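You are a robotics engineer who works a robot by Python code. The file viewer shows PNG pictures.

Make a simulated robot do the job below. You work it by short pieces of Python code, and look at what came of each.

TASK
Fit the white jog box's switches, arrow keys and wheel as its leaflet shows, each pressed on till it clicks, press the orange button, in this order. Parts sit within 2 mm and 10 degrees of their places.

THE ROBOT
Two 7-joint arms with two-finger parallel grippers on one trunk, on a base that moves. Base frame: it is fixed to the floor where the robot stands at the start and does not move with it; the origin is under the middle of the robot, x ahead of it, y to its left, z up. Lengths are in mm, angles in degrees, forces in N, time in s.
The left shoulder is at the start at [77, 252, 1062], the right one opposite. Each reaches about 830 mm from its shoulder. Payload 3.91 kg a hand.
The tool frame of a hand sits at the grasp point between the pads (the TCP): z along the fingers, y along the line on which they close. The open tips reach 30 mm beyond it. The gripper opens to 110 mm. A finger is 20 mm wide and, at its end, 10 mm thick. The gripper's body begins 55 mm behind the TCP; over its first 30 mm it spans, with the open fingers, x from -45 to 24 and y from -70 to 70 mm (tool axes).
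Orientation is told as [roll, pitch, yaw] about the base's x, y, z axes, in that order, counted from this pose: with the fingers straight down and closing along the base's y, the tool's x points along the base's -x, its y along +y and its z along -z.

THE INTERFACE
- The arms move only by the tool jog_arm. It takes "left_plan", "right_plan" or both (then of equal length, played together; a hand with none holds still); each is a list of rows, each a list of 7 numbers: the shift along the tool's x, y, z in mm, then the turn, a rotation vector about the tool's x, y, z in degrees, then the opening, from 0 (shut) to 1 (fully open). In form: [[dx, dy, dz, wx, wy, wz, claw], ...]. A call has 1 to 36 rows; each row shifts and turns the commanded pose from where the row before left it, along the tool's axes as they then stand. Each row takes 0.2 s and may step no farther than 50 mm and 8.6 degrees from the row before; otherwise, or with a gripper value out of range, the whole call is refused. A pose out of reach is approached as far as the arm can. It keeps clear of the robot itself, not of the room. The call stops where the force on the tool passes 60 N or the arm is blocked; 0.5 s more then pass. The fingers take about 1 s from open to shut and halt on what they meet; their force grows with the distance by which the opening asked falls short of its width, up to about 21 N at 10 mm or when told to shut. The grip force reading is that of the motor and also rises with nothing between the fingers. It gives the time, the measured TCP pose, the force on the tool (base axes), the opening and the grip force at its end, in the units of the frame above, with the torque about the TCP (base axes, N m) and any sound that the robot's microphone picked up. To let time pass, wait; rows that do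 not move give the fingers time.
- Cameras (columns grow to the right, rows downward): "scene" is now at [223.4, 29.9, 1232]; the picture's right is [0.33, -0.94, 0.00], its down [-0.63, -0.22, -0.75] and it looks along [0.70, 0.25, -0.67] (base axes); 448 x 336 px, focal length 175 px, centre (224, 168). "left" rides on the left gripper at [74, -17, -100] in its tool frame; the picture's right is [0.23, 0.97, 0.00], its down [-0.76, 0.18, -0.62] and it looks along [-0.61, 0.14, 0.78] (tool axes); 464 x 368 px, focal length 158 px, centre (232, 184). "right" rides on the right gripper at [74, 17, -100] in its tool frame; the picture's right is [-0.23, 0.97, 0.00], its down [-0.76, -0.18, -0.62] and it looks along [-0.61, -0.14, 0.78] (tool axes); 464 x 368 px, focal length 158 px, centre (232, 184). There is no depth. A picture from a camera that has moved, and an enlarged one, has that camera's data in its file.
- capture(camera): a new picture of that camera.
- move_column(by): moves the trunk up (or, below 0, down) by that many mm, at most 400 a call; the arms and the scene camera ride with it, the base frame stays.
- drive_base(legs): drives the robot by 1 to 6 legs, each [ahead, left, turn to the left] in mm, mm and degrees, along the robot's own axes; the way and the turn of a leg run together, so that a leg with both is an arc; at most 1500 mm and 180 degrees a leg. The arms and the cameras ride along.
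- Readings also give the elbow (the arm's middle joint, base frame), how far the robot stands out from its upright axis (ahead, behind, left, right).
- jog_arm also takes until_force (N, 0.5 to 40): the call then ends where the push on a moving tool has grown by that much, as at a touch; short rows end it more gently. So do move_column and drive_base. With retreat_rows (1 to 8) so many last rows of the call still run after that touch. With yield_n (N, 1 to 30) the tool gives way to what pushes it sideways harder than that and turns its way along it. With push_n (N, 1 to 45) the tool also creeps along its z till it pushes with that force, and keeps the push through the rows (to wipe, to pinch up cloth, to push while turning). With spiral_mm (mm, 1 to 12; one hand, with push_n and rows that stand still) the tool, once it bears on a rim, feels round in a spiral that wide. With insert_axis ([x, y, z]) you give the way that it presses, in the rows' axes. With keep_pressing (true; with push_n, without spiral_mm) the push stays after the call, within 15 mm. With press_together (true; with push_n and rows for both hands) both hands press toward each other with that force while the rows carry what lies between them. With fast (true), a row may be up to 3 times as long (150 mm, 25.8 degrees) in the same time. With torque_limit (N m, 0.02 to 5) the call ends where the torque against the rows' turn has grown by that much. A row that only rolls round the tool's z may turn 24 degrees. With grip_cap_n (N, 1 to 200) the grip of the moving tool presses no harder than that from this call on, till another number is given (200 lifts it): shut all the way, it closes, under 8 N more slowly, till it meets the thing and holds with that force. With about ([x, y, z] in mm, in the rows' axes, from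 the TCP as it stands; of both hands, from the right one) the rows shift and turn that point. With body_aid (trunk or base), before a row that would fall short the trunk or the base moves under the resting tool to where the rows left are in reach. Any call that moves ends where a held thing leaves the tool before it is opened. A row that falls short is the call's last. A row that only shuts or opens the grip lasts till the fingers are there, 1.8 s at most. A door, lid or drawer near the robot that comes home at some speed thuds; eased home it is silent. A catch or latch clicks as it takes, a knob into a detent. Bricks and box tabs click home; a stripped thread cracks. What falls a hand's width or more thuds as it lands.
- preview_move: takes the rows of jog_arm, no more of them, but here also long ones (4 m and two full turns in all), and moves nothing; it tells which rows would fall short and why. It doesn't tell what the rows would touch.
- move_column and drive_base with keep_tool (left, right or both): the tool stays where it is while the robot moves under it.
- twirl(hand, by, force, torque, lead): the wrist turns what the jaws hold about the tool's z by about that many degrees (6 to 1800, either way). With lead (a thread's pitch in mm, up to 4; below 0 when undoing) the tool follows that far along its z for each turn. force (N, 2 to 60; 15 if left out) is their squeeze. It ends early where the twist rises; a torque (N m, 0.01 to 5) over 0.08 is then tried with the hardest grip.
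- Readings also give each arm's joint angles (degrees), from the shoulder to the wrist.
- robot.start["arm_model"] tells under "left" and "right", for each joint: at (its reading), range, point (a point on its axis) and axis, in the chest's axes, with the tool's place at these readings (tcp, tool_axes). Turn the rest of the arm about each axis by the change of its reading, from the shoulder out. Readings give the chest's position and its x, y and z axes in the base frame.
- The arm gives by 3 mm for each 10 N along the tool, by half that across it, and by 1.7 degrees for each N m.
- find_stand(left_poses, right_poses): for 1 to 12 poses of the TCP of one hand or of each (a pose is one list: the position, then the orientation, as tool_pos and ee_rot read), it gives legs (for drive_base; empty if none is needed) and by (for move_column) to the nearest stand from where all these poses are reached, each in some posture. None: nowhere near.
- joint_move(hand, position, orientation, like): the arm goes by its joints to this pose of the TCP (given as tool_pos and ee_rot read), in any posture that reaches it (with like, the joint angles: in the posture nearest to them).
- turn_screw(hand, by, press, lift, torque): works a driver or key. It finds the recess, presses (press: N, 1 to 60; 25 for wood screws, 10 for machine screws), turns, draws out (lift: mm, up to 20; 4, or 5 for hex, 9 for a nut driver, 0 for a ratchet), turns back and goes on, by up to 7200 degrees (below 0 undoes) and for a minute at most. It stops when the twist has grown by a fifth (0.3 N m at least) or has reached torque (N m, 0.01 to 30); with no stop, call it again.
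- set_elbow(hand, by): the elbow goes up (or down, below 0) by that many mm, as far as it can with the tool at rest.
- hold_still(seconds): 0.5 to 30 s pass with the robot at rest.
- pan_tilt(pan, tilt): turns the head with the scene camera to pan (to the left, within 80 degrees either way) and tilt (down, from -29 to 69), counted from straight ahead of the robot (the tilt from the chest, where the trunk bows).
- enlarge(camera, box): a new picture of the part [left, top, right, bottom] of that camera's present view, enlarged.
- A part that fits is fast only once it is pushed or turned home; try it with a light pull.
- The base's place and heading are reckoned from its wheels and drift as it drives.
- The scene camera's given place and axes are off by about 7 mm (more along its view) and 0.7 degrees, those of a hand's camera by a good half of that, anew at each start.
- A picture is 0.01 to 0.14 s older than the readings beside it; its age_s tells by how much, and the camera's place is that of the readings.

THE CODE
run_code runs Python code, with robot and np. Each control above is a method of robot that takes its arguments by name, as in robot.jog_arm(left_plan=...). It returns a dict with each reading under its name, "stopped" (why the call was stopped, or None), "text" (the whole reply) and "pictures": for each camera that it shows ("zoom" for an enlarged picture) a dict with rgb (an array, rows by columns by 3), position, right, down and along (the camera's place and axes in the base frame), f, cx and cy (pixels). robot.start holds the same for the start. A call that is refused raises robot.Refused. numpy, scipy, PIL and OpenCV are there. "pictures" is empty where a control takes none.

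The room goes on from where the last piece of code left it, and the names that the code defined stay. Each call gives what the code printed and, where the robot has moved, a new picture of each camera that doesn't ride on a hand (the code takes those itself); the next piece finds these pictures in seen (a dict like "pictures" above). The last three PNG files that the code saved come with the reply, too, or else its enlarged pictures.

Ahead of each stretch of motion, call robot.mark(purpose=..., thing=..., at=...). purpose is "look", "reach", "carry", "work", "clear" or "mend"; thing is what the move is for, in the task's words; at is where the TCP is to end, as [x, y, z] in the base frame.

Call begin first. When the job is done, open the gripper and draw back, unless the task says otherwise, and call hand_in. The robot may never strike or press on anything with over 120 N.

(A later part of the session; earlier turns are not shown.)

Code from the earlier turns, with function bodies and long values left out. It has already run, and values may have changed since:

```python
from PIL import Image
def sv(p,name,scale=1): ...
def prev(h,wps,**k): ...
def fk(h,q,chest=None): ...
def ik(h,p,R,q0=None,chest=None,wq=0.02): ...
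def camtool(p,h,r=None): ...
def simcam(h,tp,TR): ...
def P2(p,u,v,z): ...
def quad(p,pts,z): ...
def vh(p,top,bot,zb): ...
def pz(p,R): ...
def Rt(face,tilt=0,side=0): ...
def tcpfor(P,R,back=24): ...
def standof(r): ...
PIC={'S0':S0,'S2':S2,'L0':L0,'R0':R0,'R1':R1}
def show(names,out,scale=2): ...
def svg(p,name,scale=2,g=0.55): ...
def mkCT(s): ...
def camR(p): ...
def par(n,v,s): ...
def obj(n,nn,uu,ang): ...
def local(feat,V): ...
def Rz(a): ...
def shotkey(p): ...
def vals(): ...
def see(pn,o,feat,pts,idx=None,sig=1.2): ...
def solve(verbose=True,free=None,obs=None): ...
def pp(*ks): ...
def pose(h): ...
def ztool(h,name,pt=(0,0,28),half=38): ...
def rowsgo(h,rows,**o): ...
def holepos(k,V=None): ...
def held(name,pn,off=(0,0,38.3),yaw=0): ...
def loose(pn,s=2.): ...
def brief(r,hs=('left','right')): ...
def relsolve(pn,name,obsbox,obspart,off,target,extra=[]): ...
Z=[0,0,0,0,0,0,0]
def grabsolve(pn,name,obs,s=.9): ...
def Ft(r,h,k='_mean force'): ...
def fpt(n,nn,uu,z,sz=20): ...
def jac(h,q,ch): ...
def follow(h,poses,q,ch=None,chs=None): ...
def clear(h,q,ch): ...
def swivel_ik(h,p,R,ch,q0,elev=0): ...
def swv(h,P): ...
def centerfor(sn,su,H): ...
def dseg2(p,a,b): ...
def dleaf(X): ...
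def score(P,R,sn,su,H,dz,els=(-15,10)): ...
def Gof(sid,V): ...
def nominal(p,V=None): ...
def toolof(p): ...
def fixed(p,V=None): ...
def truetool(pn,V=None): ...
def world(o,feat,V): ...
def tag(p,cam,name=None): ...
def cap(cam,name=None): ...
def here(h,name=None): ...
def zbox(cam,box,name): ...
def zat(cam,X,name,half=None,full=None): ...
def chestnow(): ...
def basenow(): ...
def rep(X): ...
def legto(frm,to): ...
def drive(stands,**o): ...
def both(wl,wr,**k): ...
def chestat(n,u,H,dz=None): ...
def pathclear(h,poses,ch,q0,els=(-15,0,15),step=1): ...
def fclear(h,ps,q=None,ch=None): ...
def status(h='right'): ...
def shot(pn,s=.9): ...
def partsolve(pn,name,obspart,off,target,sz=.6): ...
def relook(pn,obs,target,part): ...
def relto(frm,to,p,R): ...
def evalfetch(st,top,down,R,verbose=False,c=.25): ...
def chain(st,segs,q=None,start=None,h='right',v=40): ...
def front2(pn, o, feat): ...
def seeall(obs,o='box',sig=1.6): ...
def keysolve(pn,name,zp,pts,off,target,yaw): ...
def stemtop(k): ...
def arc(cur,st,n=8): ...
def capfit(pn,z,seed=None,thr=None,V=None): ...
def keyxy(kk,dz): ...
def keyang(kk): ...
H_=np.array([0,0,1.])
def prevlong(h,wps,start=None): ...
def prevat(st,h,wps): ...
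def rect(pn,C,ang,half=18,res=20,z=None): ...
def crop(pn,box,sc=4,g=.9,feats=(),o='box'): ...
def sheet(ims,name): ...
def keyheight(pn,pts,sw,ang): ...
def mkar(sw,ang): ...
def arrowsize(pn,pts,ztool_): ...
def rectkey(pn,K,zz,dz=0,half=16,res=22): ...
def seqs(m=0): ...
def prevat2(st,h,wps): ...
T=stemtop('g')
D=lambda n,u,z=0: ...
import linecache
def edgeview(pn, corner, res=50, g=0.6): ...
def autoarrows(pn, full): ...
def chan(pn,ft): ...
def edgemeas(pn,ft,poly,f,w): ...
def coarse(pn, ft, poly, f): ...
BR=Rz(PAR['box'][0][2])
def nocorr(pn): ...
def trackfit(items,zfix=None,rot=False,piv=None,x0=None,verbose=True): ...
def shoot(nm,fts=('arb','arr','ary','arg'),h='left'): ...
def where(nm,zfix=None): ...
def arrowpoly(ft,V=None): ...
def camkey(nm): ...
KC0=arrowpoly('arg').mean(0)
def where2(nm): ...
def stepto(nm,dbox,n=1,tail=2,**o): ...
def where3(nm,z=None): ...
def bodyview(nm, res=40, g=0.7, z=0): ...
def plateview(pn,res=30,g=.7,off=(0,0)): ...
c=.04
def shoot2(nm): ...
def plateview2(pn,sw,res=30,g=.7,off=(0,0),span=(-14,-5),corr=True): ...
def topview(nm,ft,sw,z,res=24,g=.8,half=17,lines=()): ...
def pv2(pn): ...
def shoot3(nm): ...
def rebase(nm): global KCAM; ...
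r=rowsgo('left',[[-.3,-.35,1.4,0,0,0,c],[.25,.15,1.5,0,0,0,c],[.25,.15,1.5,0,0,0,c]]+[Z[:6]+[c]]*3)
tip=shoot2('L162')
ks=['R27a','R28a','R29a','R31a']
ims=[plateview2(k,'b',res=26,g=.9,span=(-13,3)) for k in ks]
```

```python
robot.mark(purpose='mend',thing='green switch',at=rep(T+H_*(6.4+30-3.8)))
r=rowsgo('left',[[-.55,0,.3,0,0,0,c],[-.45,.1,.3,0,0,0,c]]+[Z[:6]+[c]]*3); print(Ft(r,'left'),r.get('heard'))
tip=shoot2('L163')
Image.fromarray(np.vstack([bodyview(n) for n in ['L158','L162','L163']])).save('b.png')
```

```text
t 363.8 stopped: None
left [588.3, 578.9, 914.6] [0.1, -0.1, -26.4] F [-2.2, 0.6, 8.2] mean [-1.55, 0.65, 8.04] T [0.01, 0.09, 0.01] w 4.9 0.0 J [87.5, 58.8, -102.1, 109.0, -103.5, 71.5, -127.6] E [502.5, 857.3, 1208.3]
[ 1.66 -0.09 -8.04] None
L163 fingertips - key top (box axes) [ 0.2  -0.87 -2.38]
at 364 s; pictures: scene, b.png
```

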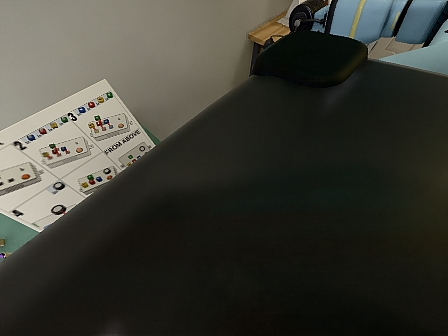

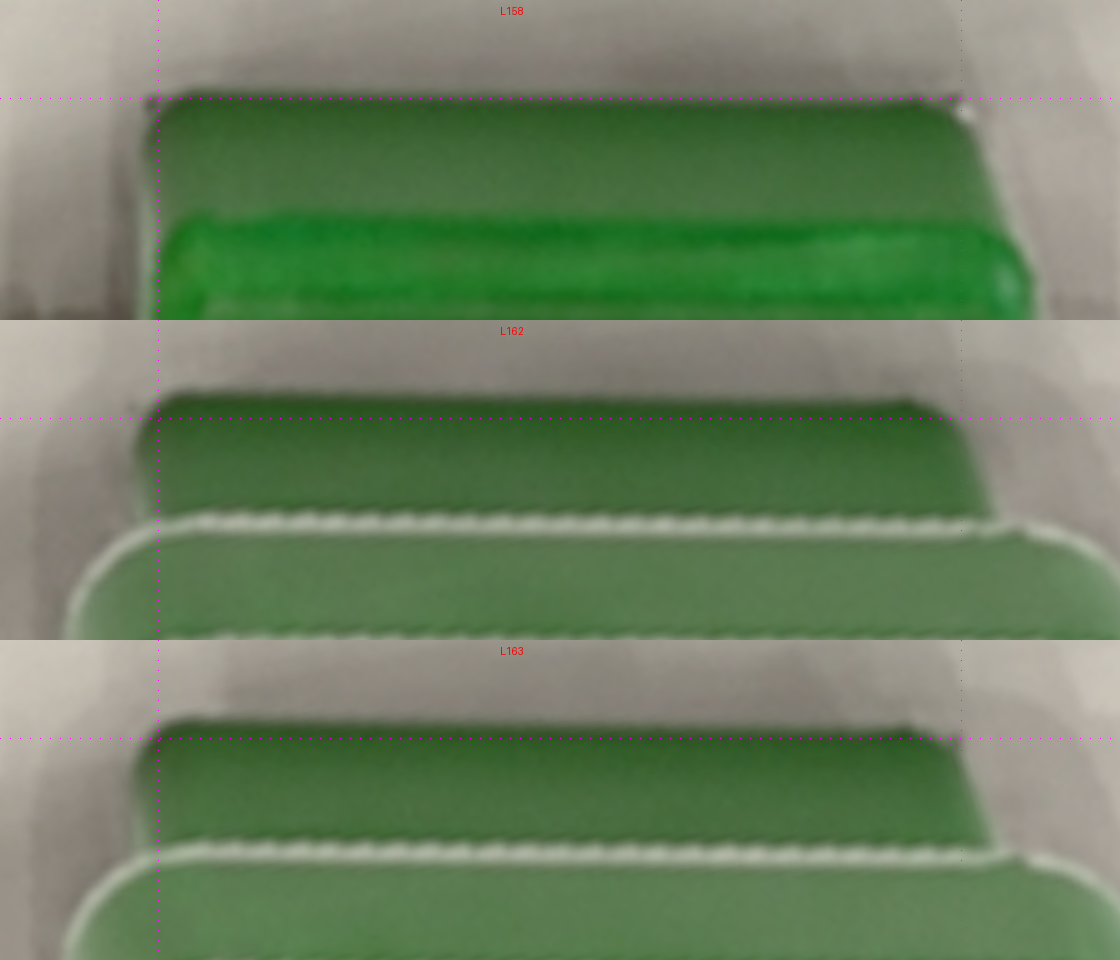

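```python
r=rowsgo('left',[[.1,.8,2.1,0,0,0,c],[.15,.8,2.1,0,0,0,c]]+[Z[:6]+[c]]*3); print(Ft(r,'left'),r.get('heard'))
tip=shoot2('L164')
Image.fromarray(np.vstack([bodyview(n) for n in ['L158','L163','L164']])).save('b.png')
```

```text
t 364.9 stopped: None
left [589.6, 579.0, 915.2] [0.0, 0.1, -26.6] F [-2.3, -0.8, 16.5] mean [-3.13, -1.09, 16.39] T [-0.07, 0.11, 0.02] w 4.9 0.0 J [87.4, 58.8, -102.0, 108.6, -103.1, 71.4, -128.3] E [502.5, 857.3, 1208.3]
[  2.34  -2.38 -16.39] None
L164 fingertips - key top (box axes) [ 0.52 -0.58 -2.53]
at 365 s; pictures: scene, b.png
```

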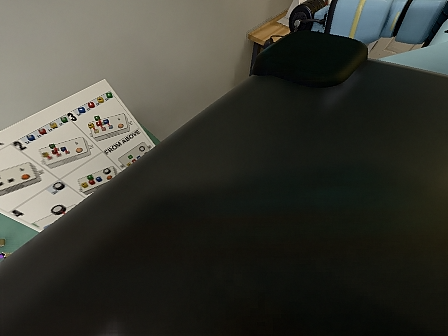

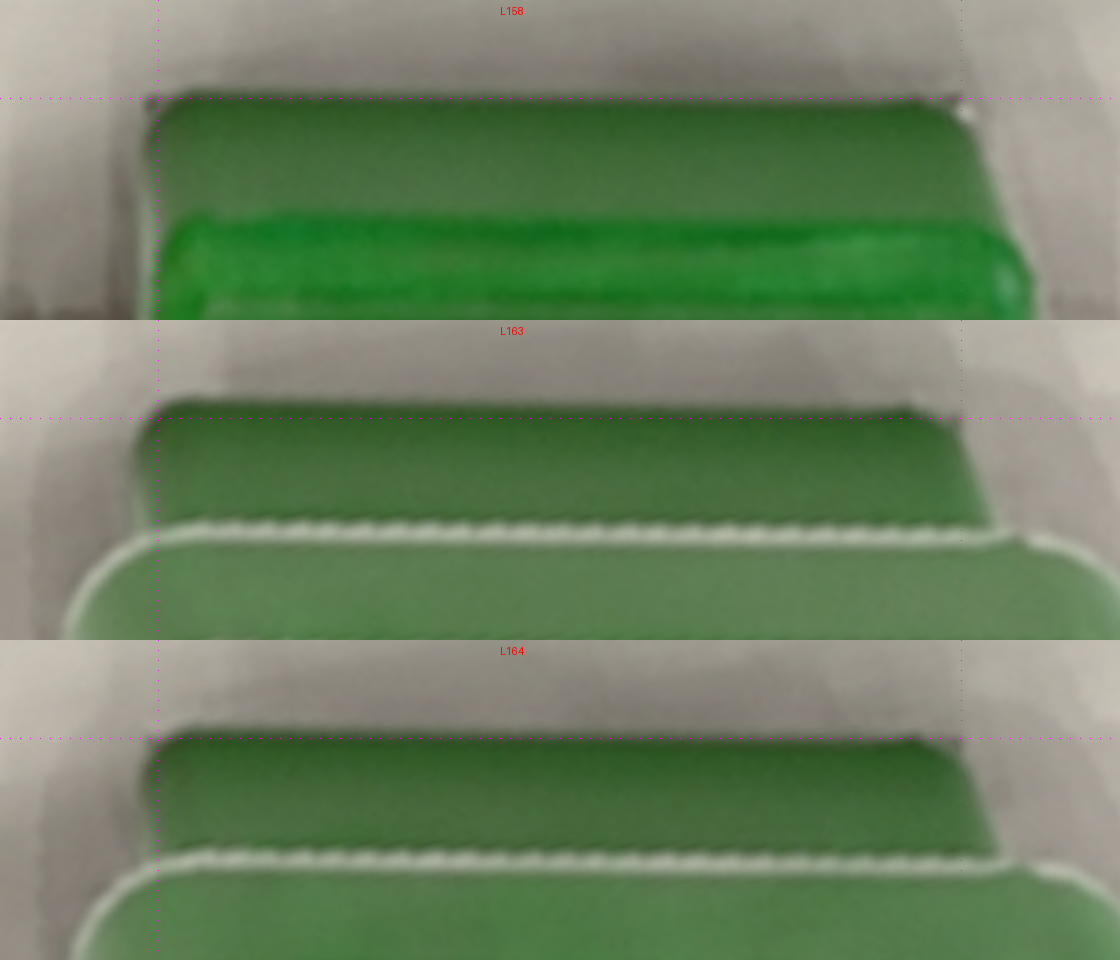

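```python
r=rowsgo('left',[[1.7,-.3,2.7,0,0,0,c],[.7,.45,2.7,0,0,0,c],[.7,.45,2.7,0,0,0,c]]+[Z[:6]+[c]]*3); F=Ft(r,'left'); print(F,r.get('heard'))
tip=shoot2('L165'); ns=['L164','L165']
if not r.get('heard'):
    r=rowsgo('left',[[.9+F[0]*.3,.6+F[1]*.25,3.7,0,0,0,c],[.9+F[0]*.3,.6+F[1]*.25,3.7,0,0,0,c]]+[Z[:6]+[c]]*3); F=Ft(r,'left'); print(F,r.get('heard'))
    tip=shoot2('L166'); ns.append('L166')
Image.fromarray(np.vstack([bodyview(n) for n in ns])).save('b.png')
```

```text
t 366.2 stopped: None
left [589.1, 579.0, 914.9] [0.1, -0.7, -26.6] F [0.3, 1.6, 32.8] mean [0.04, 0.24, 33.87] T [0.01, 0.01, -0.04] w 4.9 0.1 J [87.2, 59.0, -101.9, 109.0, -104.1, 71.2, -127.7] E [501.0, 856.3, 1208.9]
[ -0.34   0.29 -33.87] None
L165 fingertips - key top (box axes) [ 0.35 -0.69 -2.77]
t 367.3 stopped: None
left [589.1, 579.3, 914.7] [-0.1, -0.9, -26.6] F [-1.8, -0.6, 48.2] mean [-1.47, -0.41, 48.77] T [0.0, 0.09, -0.04] w 4.9 0.1 J [88.1, 59.0, -103.3, 108.8, -103.7, 70.1, -127.9] E [503.7, 858.0, 1208.5]
[  0.36  -1.11 -48.78] None
L166 fingertips - key top (box axes) [ 0.38 -0.52 -3.02]
at 367 s; pictures: scene, b.png
```

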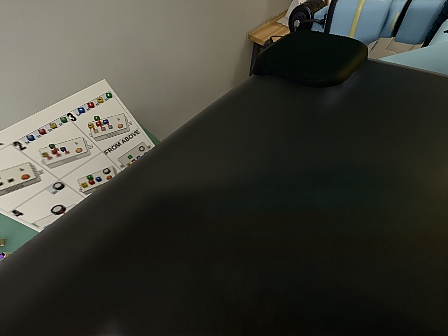

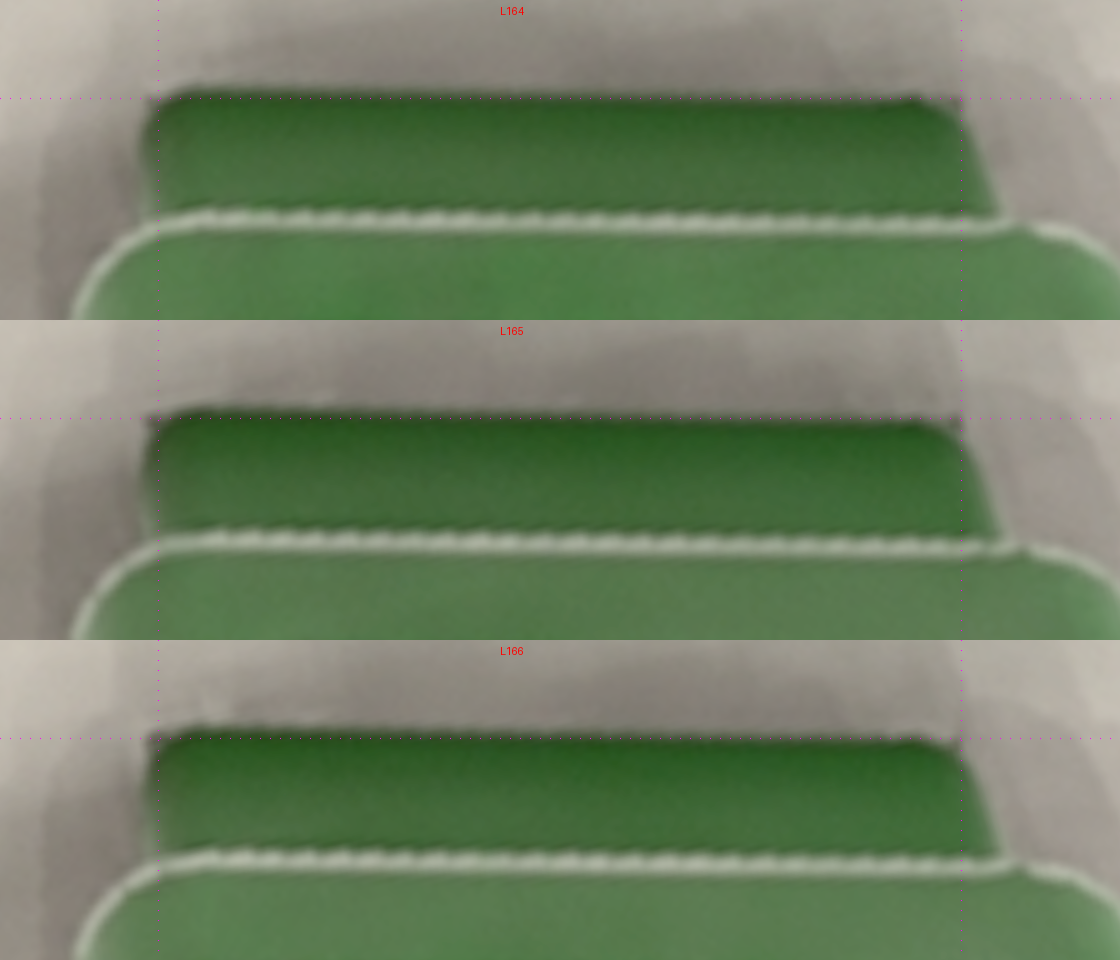

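```python
r=rowsgo('left',[[-2.4,-1.7,-10,0,0,0,c],[-2.2,-1.5,-11,0,0,0,c],[0,0,-6,0,0,0,c],Z[:6]+[c],Z[:6]+[c]]); print(Ft(r,'left'),r.get('heard'))
tip=shoot2('L167')
Image.fromarray(np.vstack([bodyview(n) for n in ['L166','L167']])).save('b.png')
sv(PIC['L167arg'],'a.png',2)
```

```text
t 369.0 stopped: None
left [590.0, 581.0, 918.3] [0.4, -0.1, -26.4] F [0.0, 0.8, -0.3] mean [-0.16, 0.02, 0.01] T [0.0, -0.01, 0.02] w 5.0 0.0 J [88.6, 58.9, -102.9, 109.3, -103.0, 71.7, -127.6] E [503.3, 858.4, 1213.5]
[ 0.15 -0.05 -0.01] None
L167 fingertips - key top (box axes) [0.14 0.   1.53]
at 369 s; pictures: scene, b.png, a.png
```

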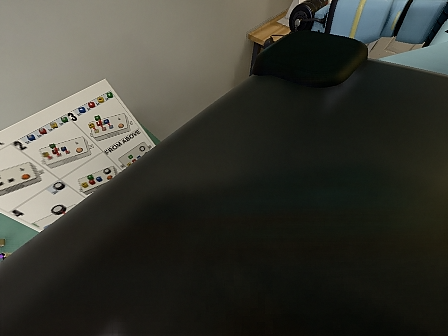

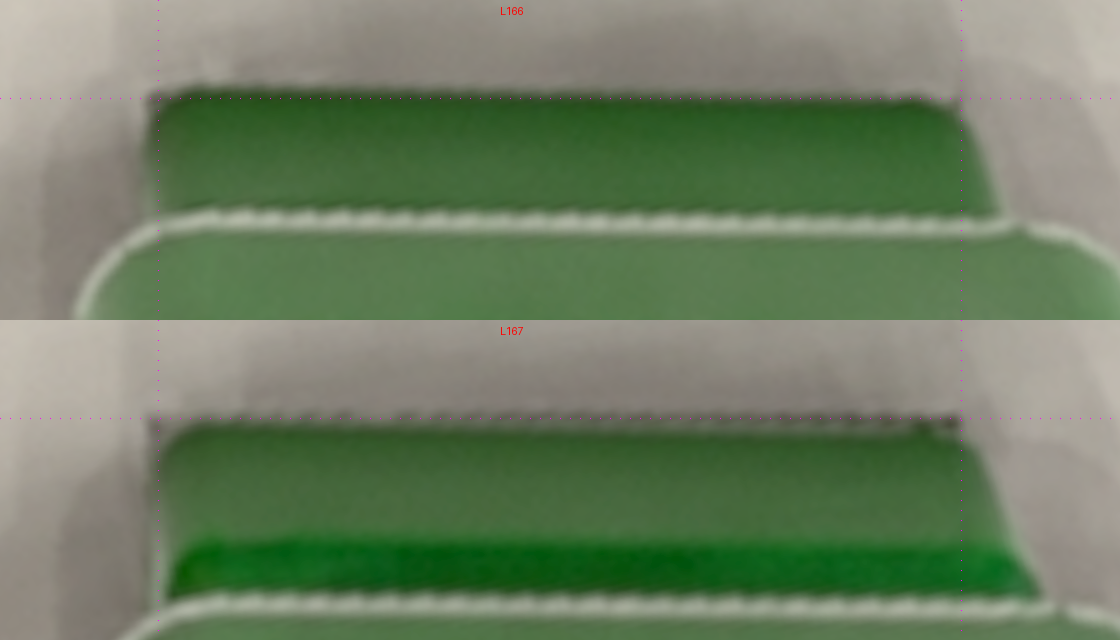

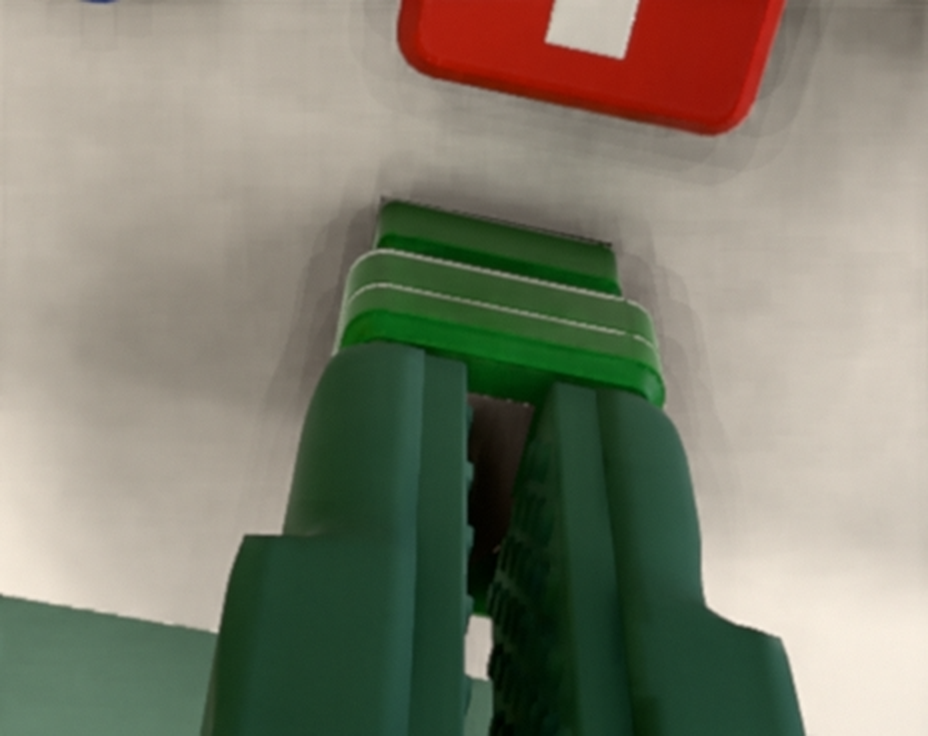

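```python
robot.mark(purpose='mend',thing='green arrow key',at=rep(holepos('g')+H_*(13.8+30)))
r=rowsgo('left',[[0,0,-1.2,0,0,0,c],Z[:6]+[.29],[0,-.1,9,0,0,-.4,.29],[0,-.1,7.8,0,0,-.3,.29],Z[:6]+[.29],Z,Z,Z]); print(Ft(r,'left'),r.get('heard'))
tip=shoot2('L168'); xf,xg=where('L168')
sv(PIC['L168arg'],'a.png',2)
Image.fromarray(np.vstack([bodyview(n) for n in ['L153','L168']])).save('b.png')
```

```text
t 371.8 stopped: None
left [589.2, 579.8, 903.3] [0.1, 0.1, -25.9] F [-0.7, -0.7, 0.3] mean [-0.13, -0.07, 0.35] T [0.0, 0.0, -0.02] w 24.6 21.1 J [86.8, 58.1, -103.2, 107.9, -104.1, 70.0, -127.2] E [503.7, 857.6, 1203.0]
[ 0.09 -0.12 -0.35] None
L168 fingertips - key top (box axes) [  0.3   -0.49 -14.66]
['arb', 'arr', 'ary'] shift [ 1.44  1.41 -1.52] rot [ 0.12  0.04 -0.13] dil -0.05 n 328 rms 0.3
['arg'] shift [ 1.32  0.85 -0.23] rot [ 0.07 -0.03 -0.62] dil -0.05 n 80 rms 0.2
L168 green - true place (box axes: x away from camera, y left) [-0.12 -0.56  1.29] yaw -0.48
at 372 s; pictures: scene, a.png, b.png
```

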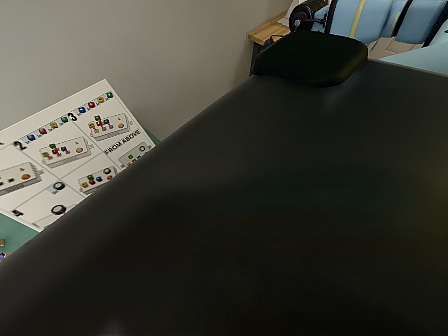

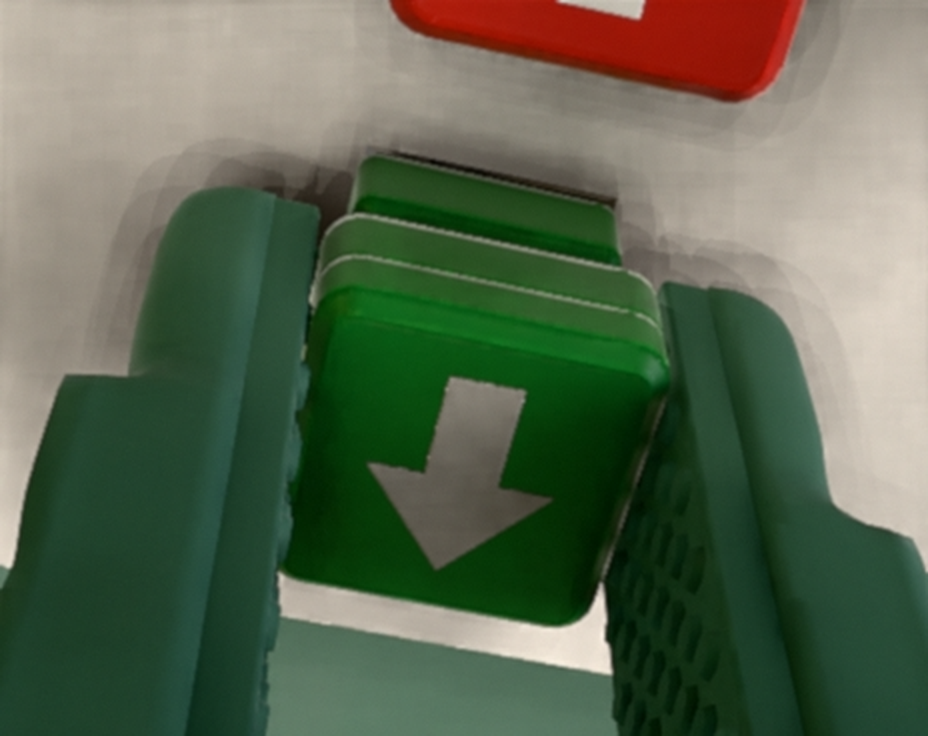

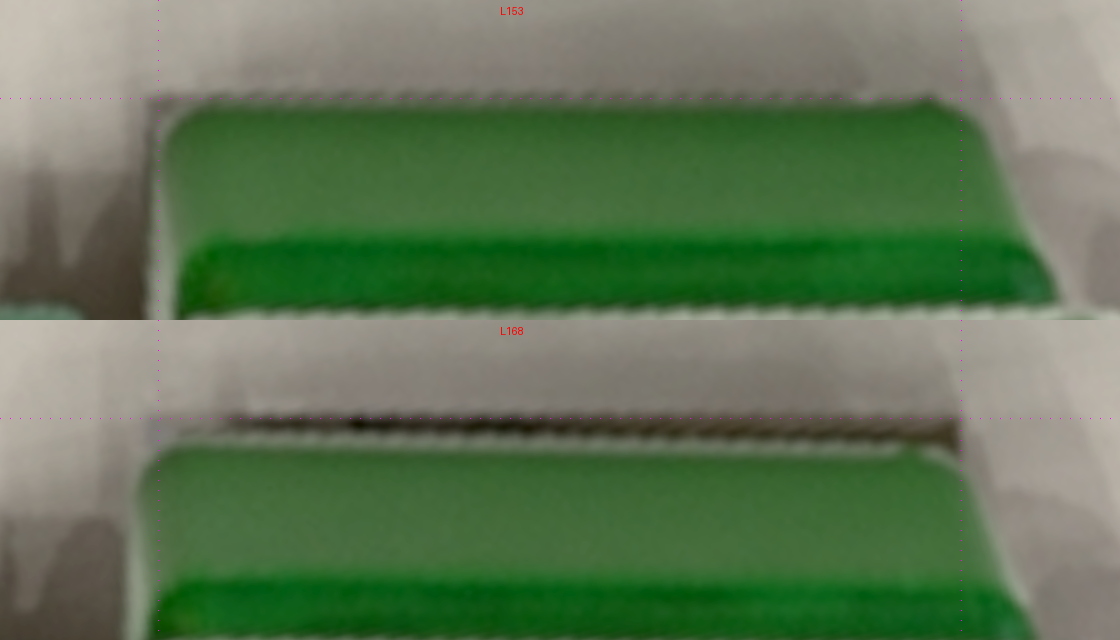

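```python
xf,xg=where('L168',1.1); o_,B_=camkey('L168'); KCAM=B_.T@(KC0+BR@xg[:3]-o_)
r=rowsgo('left',[[0,.3,-.4,0,0,2,0],[0,0,0,0,0,2.6,0]]+[[0,0,0,0,0,1.2,0]]*4+[Z],torque_limit=.25); print(Ft(r,'left','_contact_force'),Ft(r,'left','_torque'),r.get('heard'))
shoot('L169'); e=where2('L169')
if 'torque' in (r['stopped'] or '') and .5<e[2]<2.6:
    for i in range(3):
        r=rowsgo('left',[[0,0,-2.2,0,0,.4,0]]+[Z]*2); F=Ft(r,'left'); print(F,Ft(r,'left','_torque'),r.get('heard'))
        if r.get('heard') or F[2]<i*2: break
    shoot('L170'); e=where2('L170'); sv(PIC['L170arg'],'a.png',2)
else: sv(PIC['L169arg'],'a.png',2)
```

```text
['arb', 'arr', 'ary'] shift [ 1.44  1.41 -1.52] rot [ 0.12  0.04 -0.13] dil -0.05 n 328 rms 0.3
['arg'] shift [ 1.45  0.88 -0.42] rot [ 0.07 -0.05 -0.62] dil -0.01 n 80 rms 0.2
L168 green - true place (box axes: x away from camera, y left) [ 0.01 -0.54  1.1 ] yaw -0.49
t 373.3 stopped: None
left [590.9, 582.0, 903.7] [-0.1, 0.0, -35.0] F [0.1, 0.7, 0.2] mean None T [-0.01, 0.0, 0.01] w 24.6 20.6 J [87.1, 58.4, -103.4, 107.8, -103.7, 69.8, -136.7] E [505.2, 855.5, 1204.1]
  >> heard: pop
[ 0.32  0.63 -0.2 ] [ 0.01 -0.01 -0.01] pop
L169 box shift [ 2.03  0.79 -1.61] [ 0.12  0.02 -0.18] | slip in grip [-0.01  0.   -0.  ] | green - seat (box axes) [0.03 1.35 2.34] yaw -9.52
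at 373 s; pictures: scene, a.png
```

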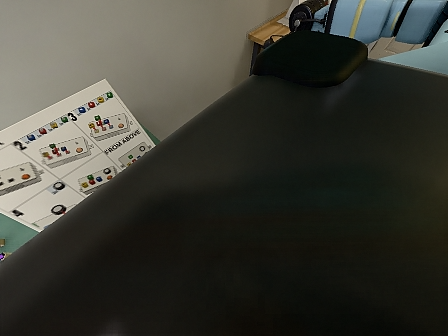

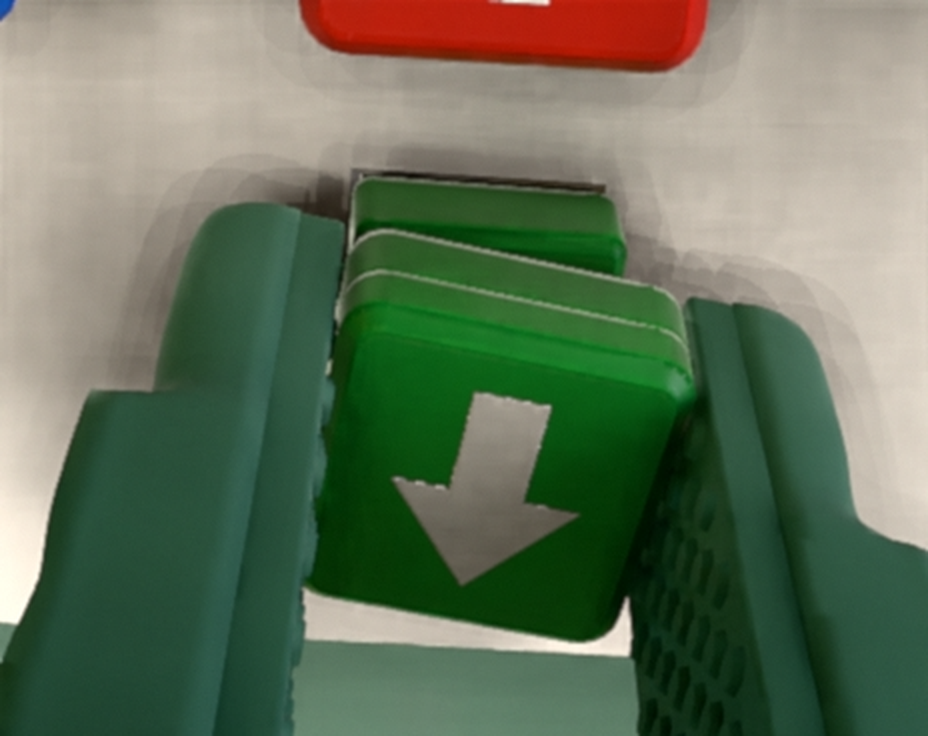

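```python
robot.mark(purpose='mend',thing='green switch',at=rep(holepos('g')+H_*(19.3+30)+BR[:,1]*16.3))
r=rowsgo('left',[[0,-.5,-3.5,0,0,-3.1,0],[0,0,-3.8,0,0,-3.1,0],[0,.5,-3.8,0,0,-3.1,0],[0,7,0,0,0,0,0],[0,7.6,0,0,0,0,0],[0,.5,1.4,0,0,0,0],[0,0,2.6,0,0,0,0],[0,0,2.6,0,0,0,0],Z,Z]); print(Ft(r,'left'),r.get('heard'))
tip=shoot3('L171')
sv(PIC['L171arg'],'a.png',2)
Image.fromarray(np.vstack([bodyview(n) for n in ['L141','L156','L171']])).save('b.png')
```

```text
t 375.4 stopped: None
left [595.5, 593.1, 910.5] [-0.2, 0.0, -25.9] F [-0.7, 0.0, 3.0] mean [0.02, 0.46, 1.93] T [-0.05, 0.0, 0.03] w 24.6 20.7 J [86.8, 60.4, -102.1, 107.7, -103.2, 70.4, -129.9] E [497.6, 864.6, 1210.9]
[ 0.18  0.42 -1.93] None
L171 fingertip rel. hole [-0.38 -1.9  19.73] rpy [ -0.1  -0.2 -26.3]
at 375 s; pictures: scene, a.png, b.png
```

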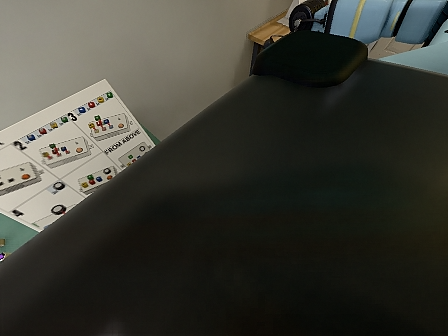

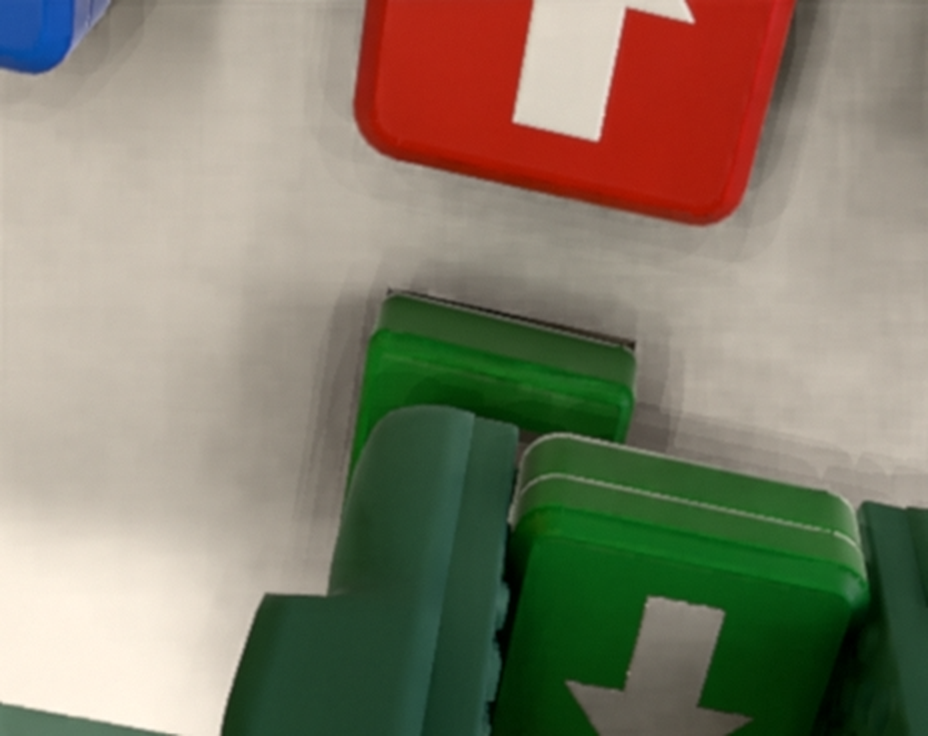

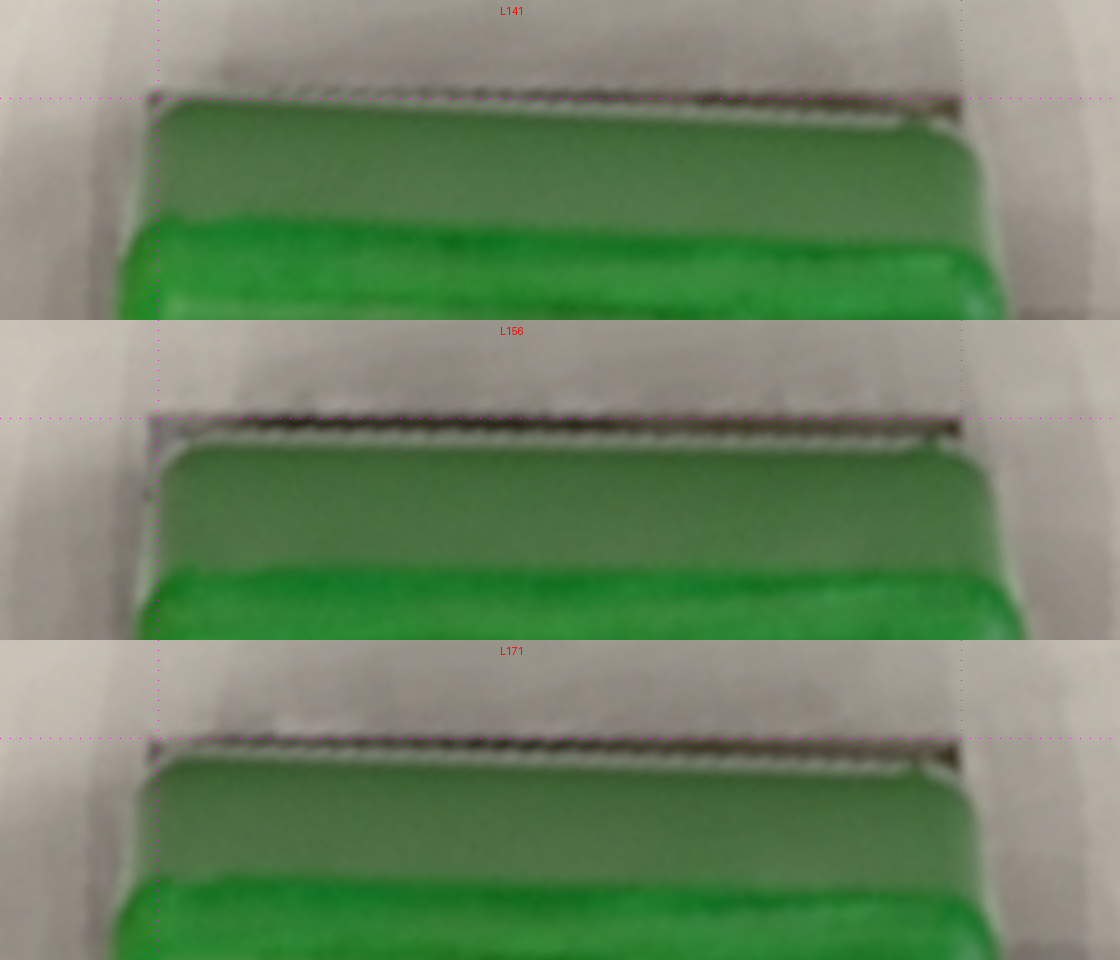

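```python
robot.mark(purpose='work',thing='green switch',at=rep(holepos('g')+H_*(17.8+30)+BR[:,1]*14.5))
r=rowsgo('left',[[.15,.3,.4,0,0,-.5,0],[.75,.75,3.6,0,0,0,0],[.65,.65,3.8,0,0,0,0],[.75,.75,3.6,0,0,0,0],Z,Z,Z],about=[0,-14.4,30]); F=Ft(r,'left'); print(F,r.get('heard'))
tip=shoot3('L172')
sv(PIC['L172arg'],'a.png',2)
Image.fromarray(np.vstack([bodyview(n) for n in ['L157','L172']])).save('b.png')
```

```text
t 376.9 stopped: None
left [597.2, 593.2, 908.9] [-1.1, -0.6, -25.4] F [0.2, 0.5, 25.6] mean [-0.22, 1.15, 25.77] T [-0.34, 0.17, -0.04] w 24.6 20.7 J [88.1, 60.8, -104.1, 107.7, -102.7, 68.3, -129.9] E [498.3, 866.3, 1212.5]
  >> heard: snap
[  0.42   0.45 -25.79] snap
L172 fingertip rel. hole [-0.62 -1.32 18.26] rpy [ -0.9  -0.5 -25.9]
at 377 s; pictures: scene, a.png, b.png
```

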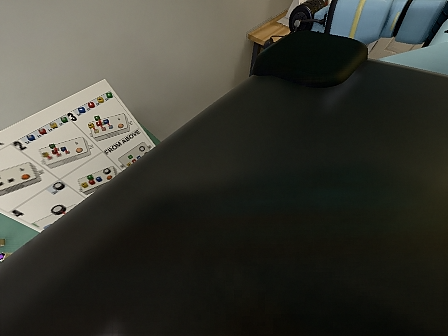

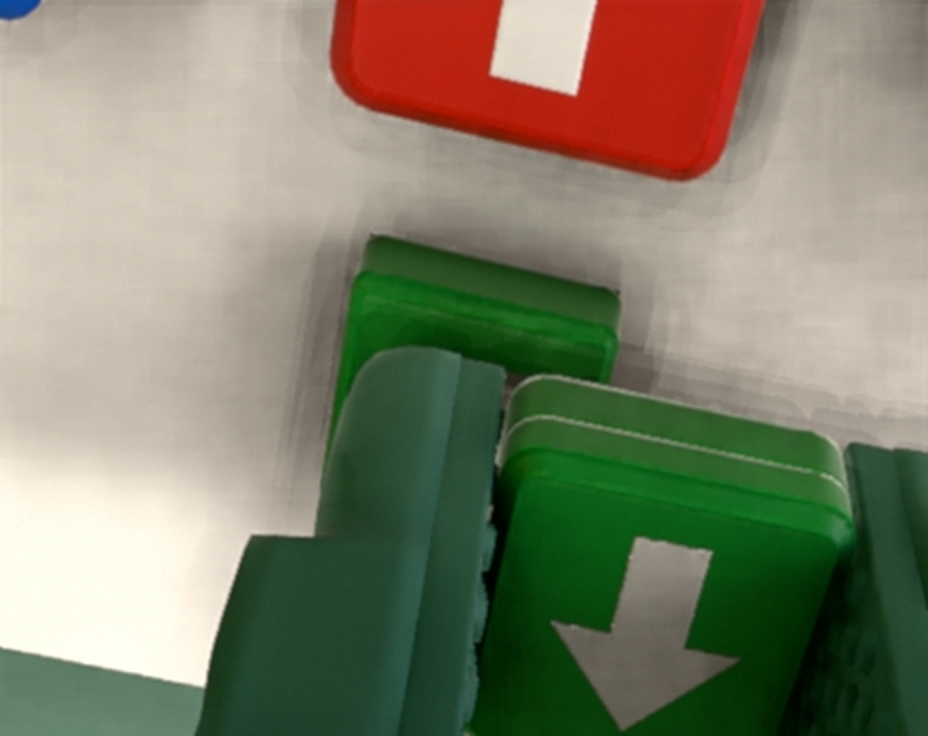

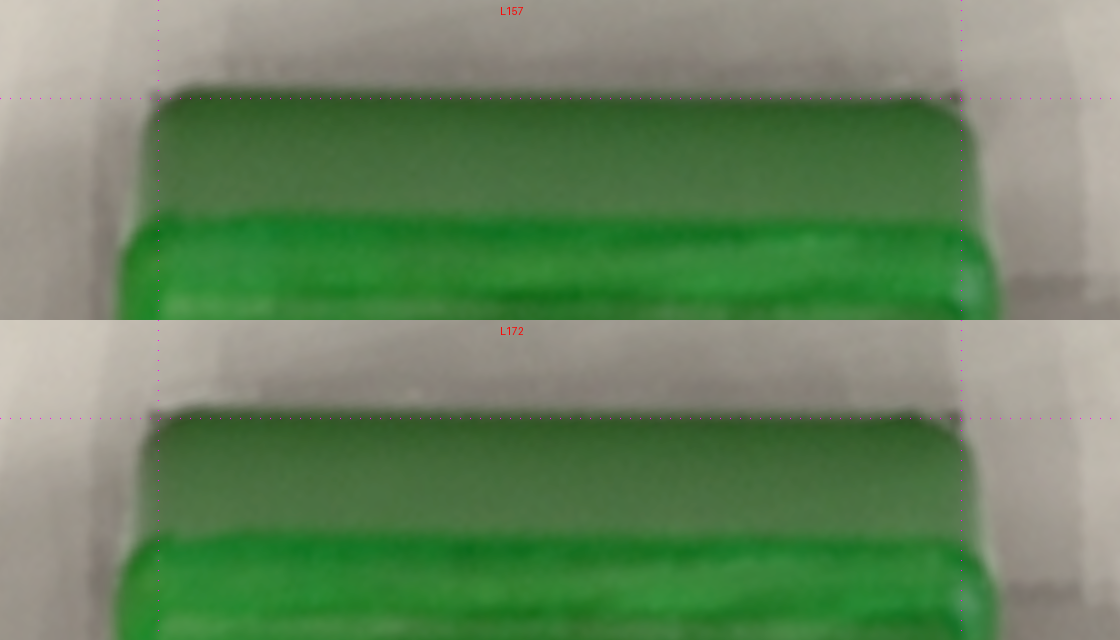

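```python
robot.mark(purpose='carry',thing='green arrow key',at=rep(holepos('g')+H_*(19.5+30)))
r=rowsgo('left',[[-.6,-.6,-3.7,0,0,0,0],[-.7,-.7,-3.7,0,0,0,0],[-.65,-.65,-3.6,0,0,0,0],[0,0,-3.4,0,0,0,0],[0,0,-3.2,0,0,0,0],[0,-7.3,0,0,0,.2,0],[0,-7.2,0,0,0,.2,0],[0,0,4.4,0,0,0,0],Z,Z]); print(Ft(r,'left'),r.get('heard'))
shoot('L173'); e=where2('L173'); where3('L173')
sv(PIC['L173arg'],'a.png',2)
Image.fromarray(np.vstack([bodyview(n) for n in ['L158','L173']])).save('b.png')
```

```text
t 379.0 stopped: None
left [590.3, 580.5, 910.7] [0.3, 0.3, -25.9] F [0.5, -0.5, 0.1] mean [0.16, 0.2, 0.25] T [-0.01, -0.03, 0.01] w 24.6 20.4 J [88.3, 58.4, -103.7, 108.2, -103.1, 70.7, -127.4] E [505.7, 854.0, 1210.3]
[-0.06  0.25 -0.25] None
L173 box shift [ 2.69  1.38 -2.09] [ 0.08  0.05 -0.11] | slip in grip [-0.    0.01 -0.  ] | green - seat (box axes) [1.22 0.94 8.74] yaw -0.51
L173 green - seat [1.88 1.09 7.71] rot [ 0.42 -0.55 -0.57]
at 379 s; pictures: scene, a.png, b.png
```

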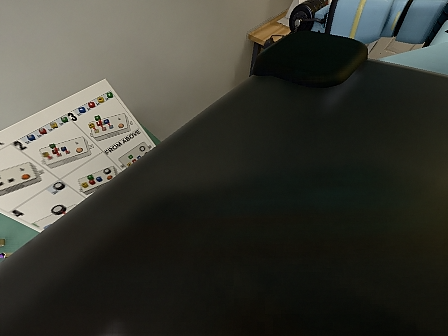

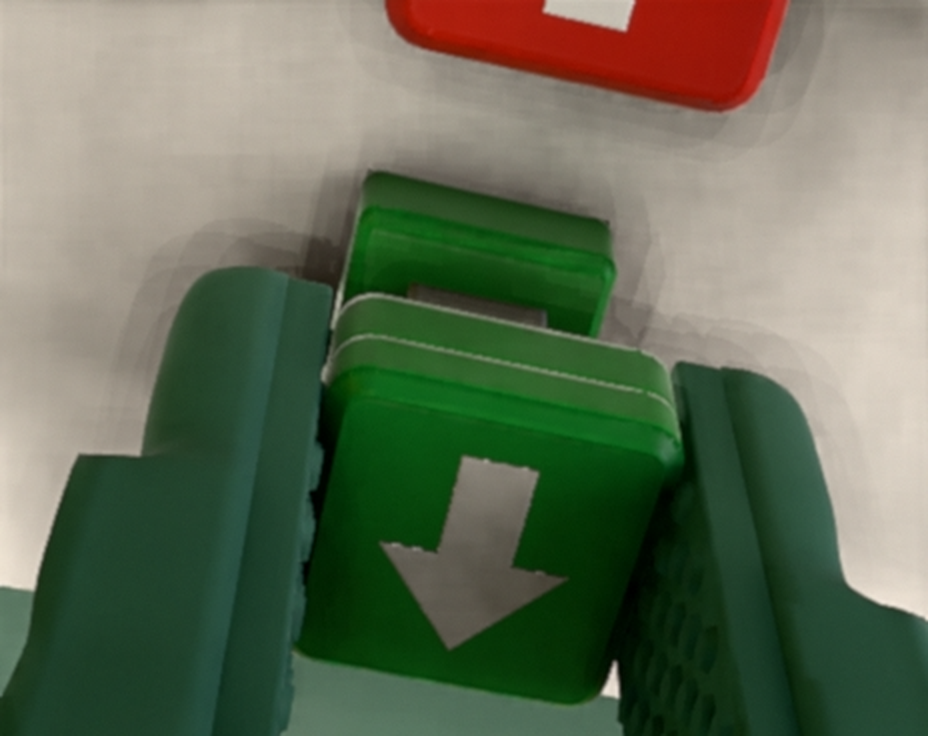

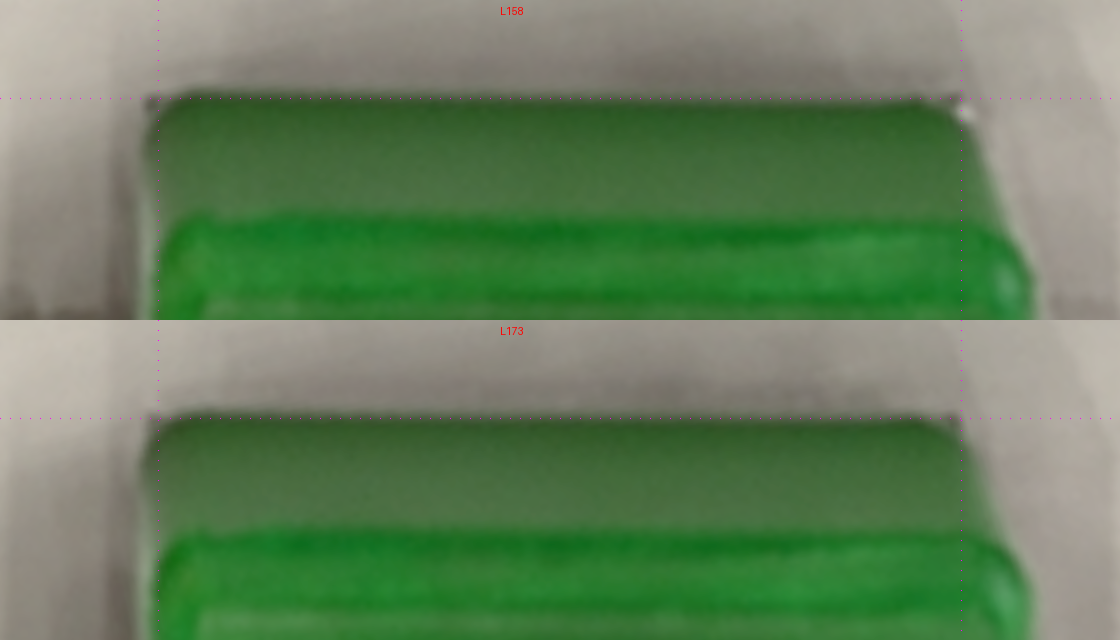

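```python
r=rowsgo('left',[[.9,-.85,2.3,0,0,0,0],Z,Z]); print(Ft(r,'left'),r.get('heard'))
shoot('L174'); e=where2('L174'); where3('L174')
```

```text
t 379.7 stopped: None
left [590.3, 580.2, 906.7] [0.3, 0.3, -25.9] F [-0.4, -0.6, 0.3] mean [-0.25, -0.19, -0.09] T [0.01, -0.01, 0.01] w 24.6 20.9 J [88.0, 58.3, -103.8, 108.1, -103.4, 70.4, -127.2] E [506.7, 852.9, 1209.7]
[ 0.14 -0.28  0.09] None
L174 box shift [ 2.79  1.14 -0.58] [ 0.14  0.03 -0.  ] | slip in grip [0.   0.01 0.  ] | green - seat (box axes) [0.49 0.25 5.91] yaw -0.44
L174 green - seat [0.56 0.26 5.8 ] rot [ 0.24 -0.21 -0.44]
at 380 s; pictures: scene, 1618_zoom.png, 1619_zoom.png, 1620_zoom.png
```

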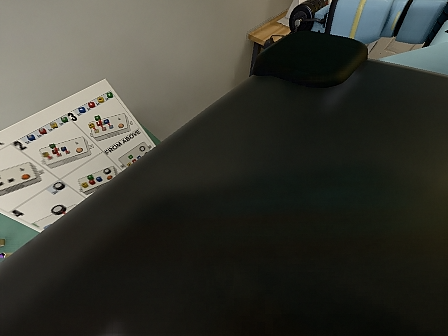

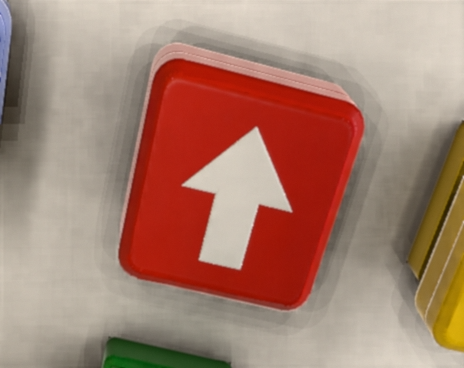

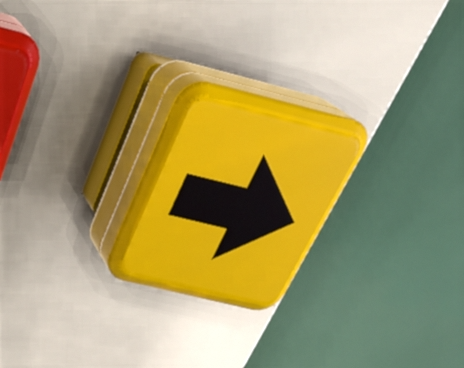

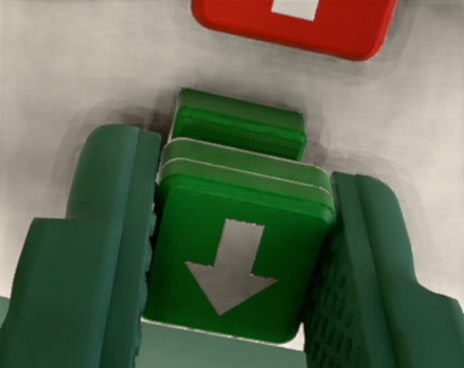

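```python
r=rowsgo('left',[[.5,-.25,1.8,0,0,0,0],[.1,0,2.6,0,0,0,0],Z,Z]); F=Ft(r,'left'); print(F,r.get('heard'))
shoot('L175'); e=where2('L175')
if not r.get('heard') and np.abs(F[:2]).max()<.7 and e[2]<2.6 and np.abs(e[:2]).max()<.6:
    r=rowsgo('left',[Z[:6]+[.29]]); print(r.get('heard'))
    tip=shoot2('L176'); where('L176'); sv(PIC['L176arg'],'a.png',2)
else: sv(PIC['L175arg'],'a.png',2)
```

```text
t 380.6 stopped: None
left [588.5, 581.5, 905.8] [0.3, 0.2, -26.0] F [0.5, -1.0, 0.2] mean [0.27, -0.82, 1.42] T [-0.04, -0.03, 0.01] w 24.6 21.0 J [87.7, 58.4, -103.9, 108.3, -103.7, 70.0, -127.1] E [505.5, 856.0, 1207.9]
[-0.6  -0.61 -1.43] None
L175 box shift [ 3.32  0.99 -1.71] [-0.    0.04 -0.03] | slip in grip [ 0.01 -0.01  0.  ] | green - seat (box axes) [-0.97  0.57  3.47] yaw -0.44
at 381 s; pictures: scene, a.png
```

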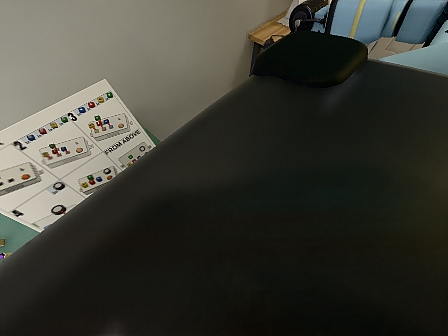

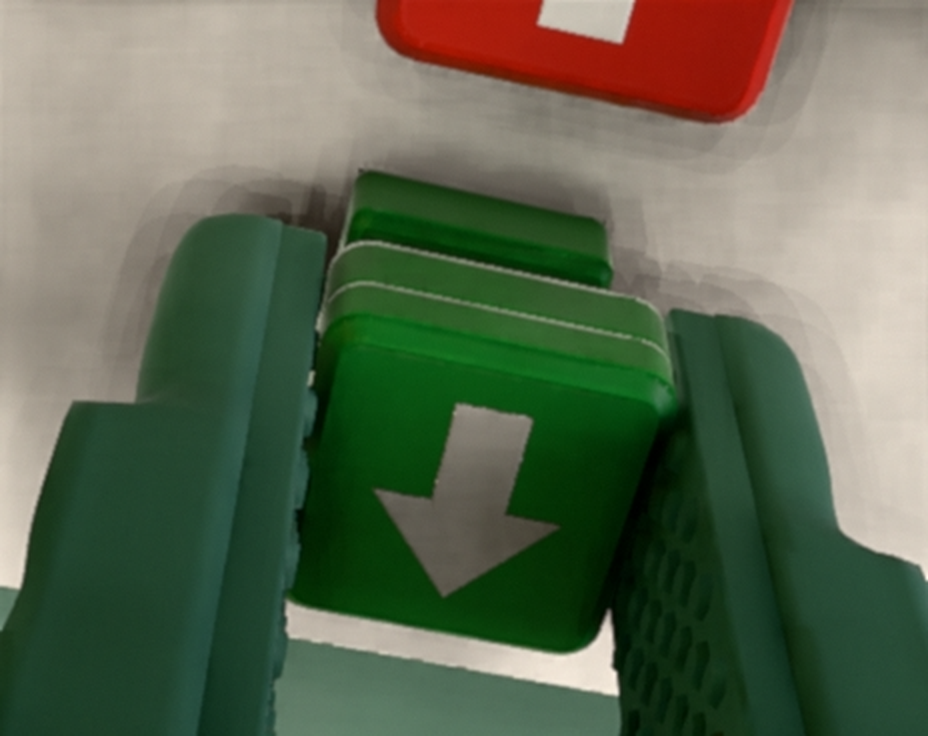

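```python
r=rowsgo('left',[[-.7,-.6,.5,0,0,0,0],Z,Z]); F=Ft(r,'left'); print(F,r.get('heard'))
shoot('L175'); e=where2('L175')
if not r.get('heard') and np.abs(F[:2]).max()<.6 and e[2]<3.2 and np.abs(e[:2]).max()<.55:
    r=rowsgo('left',[Z[:6]+[.29]]); print(r.get('heard'))
    tip=shoot2('L176'); where('L176'); sv(PIC['L176arg'],'a.png',2)
else: sv(PIC['L175arg'],'a.png',2)
```

```text
t 381.3 stopped: None
left [588.8, 580.7, 903.6] [0.3, 0.3, -25.9] F [0.3, 0.2, 1.2] mean [-0.07, -0.52, 0.66] T [-0.05, -0.01, 0.02] w 24.6 20.9 J [87.6, 58.3, -103.9, 108.2, -103.7, 70.0, -127.1] E [505.5, 856.0, 1207.9]
[-0.16 -0.49 -0.66] None
L175 box shift [ 2.01  2.3  -1.41] [ 0.14  0.08 -0.05] | slip in grip [ 0.01  0.   -0.  ] | green - seat (box axes) [-1.01  0.56  2.75] yaw -0.46
at 381 s; pictures: scene, a.png
```

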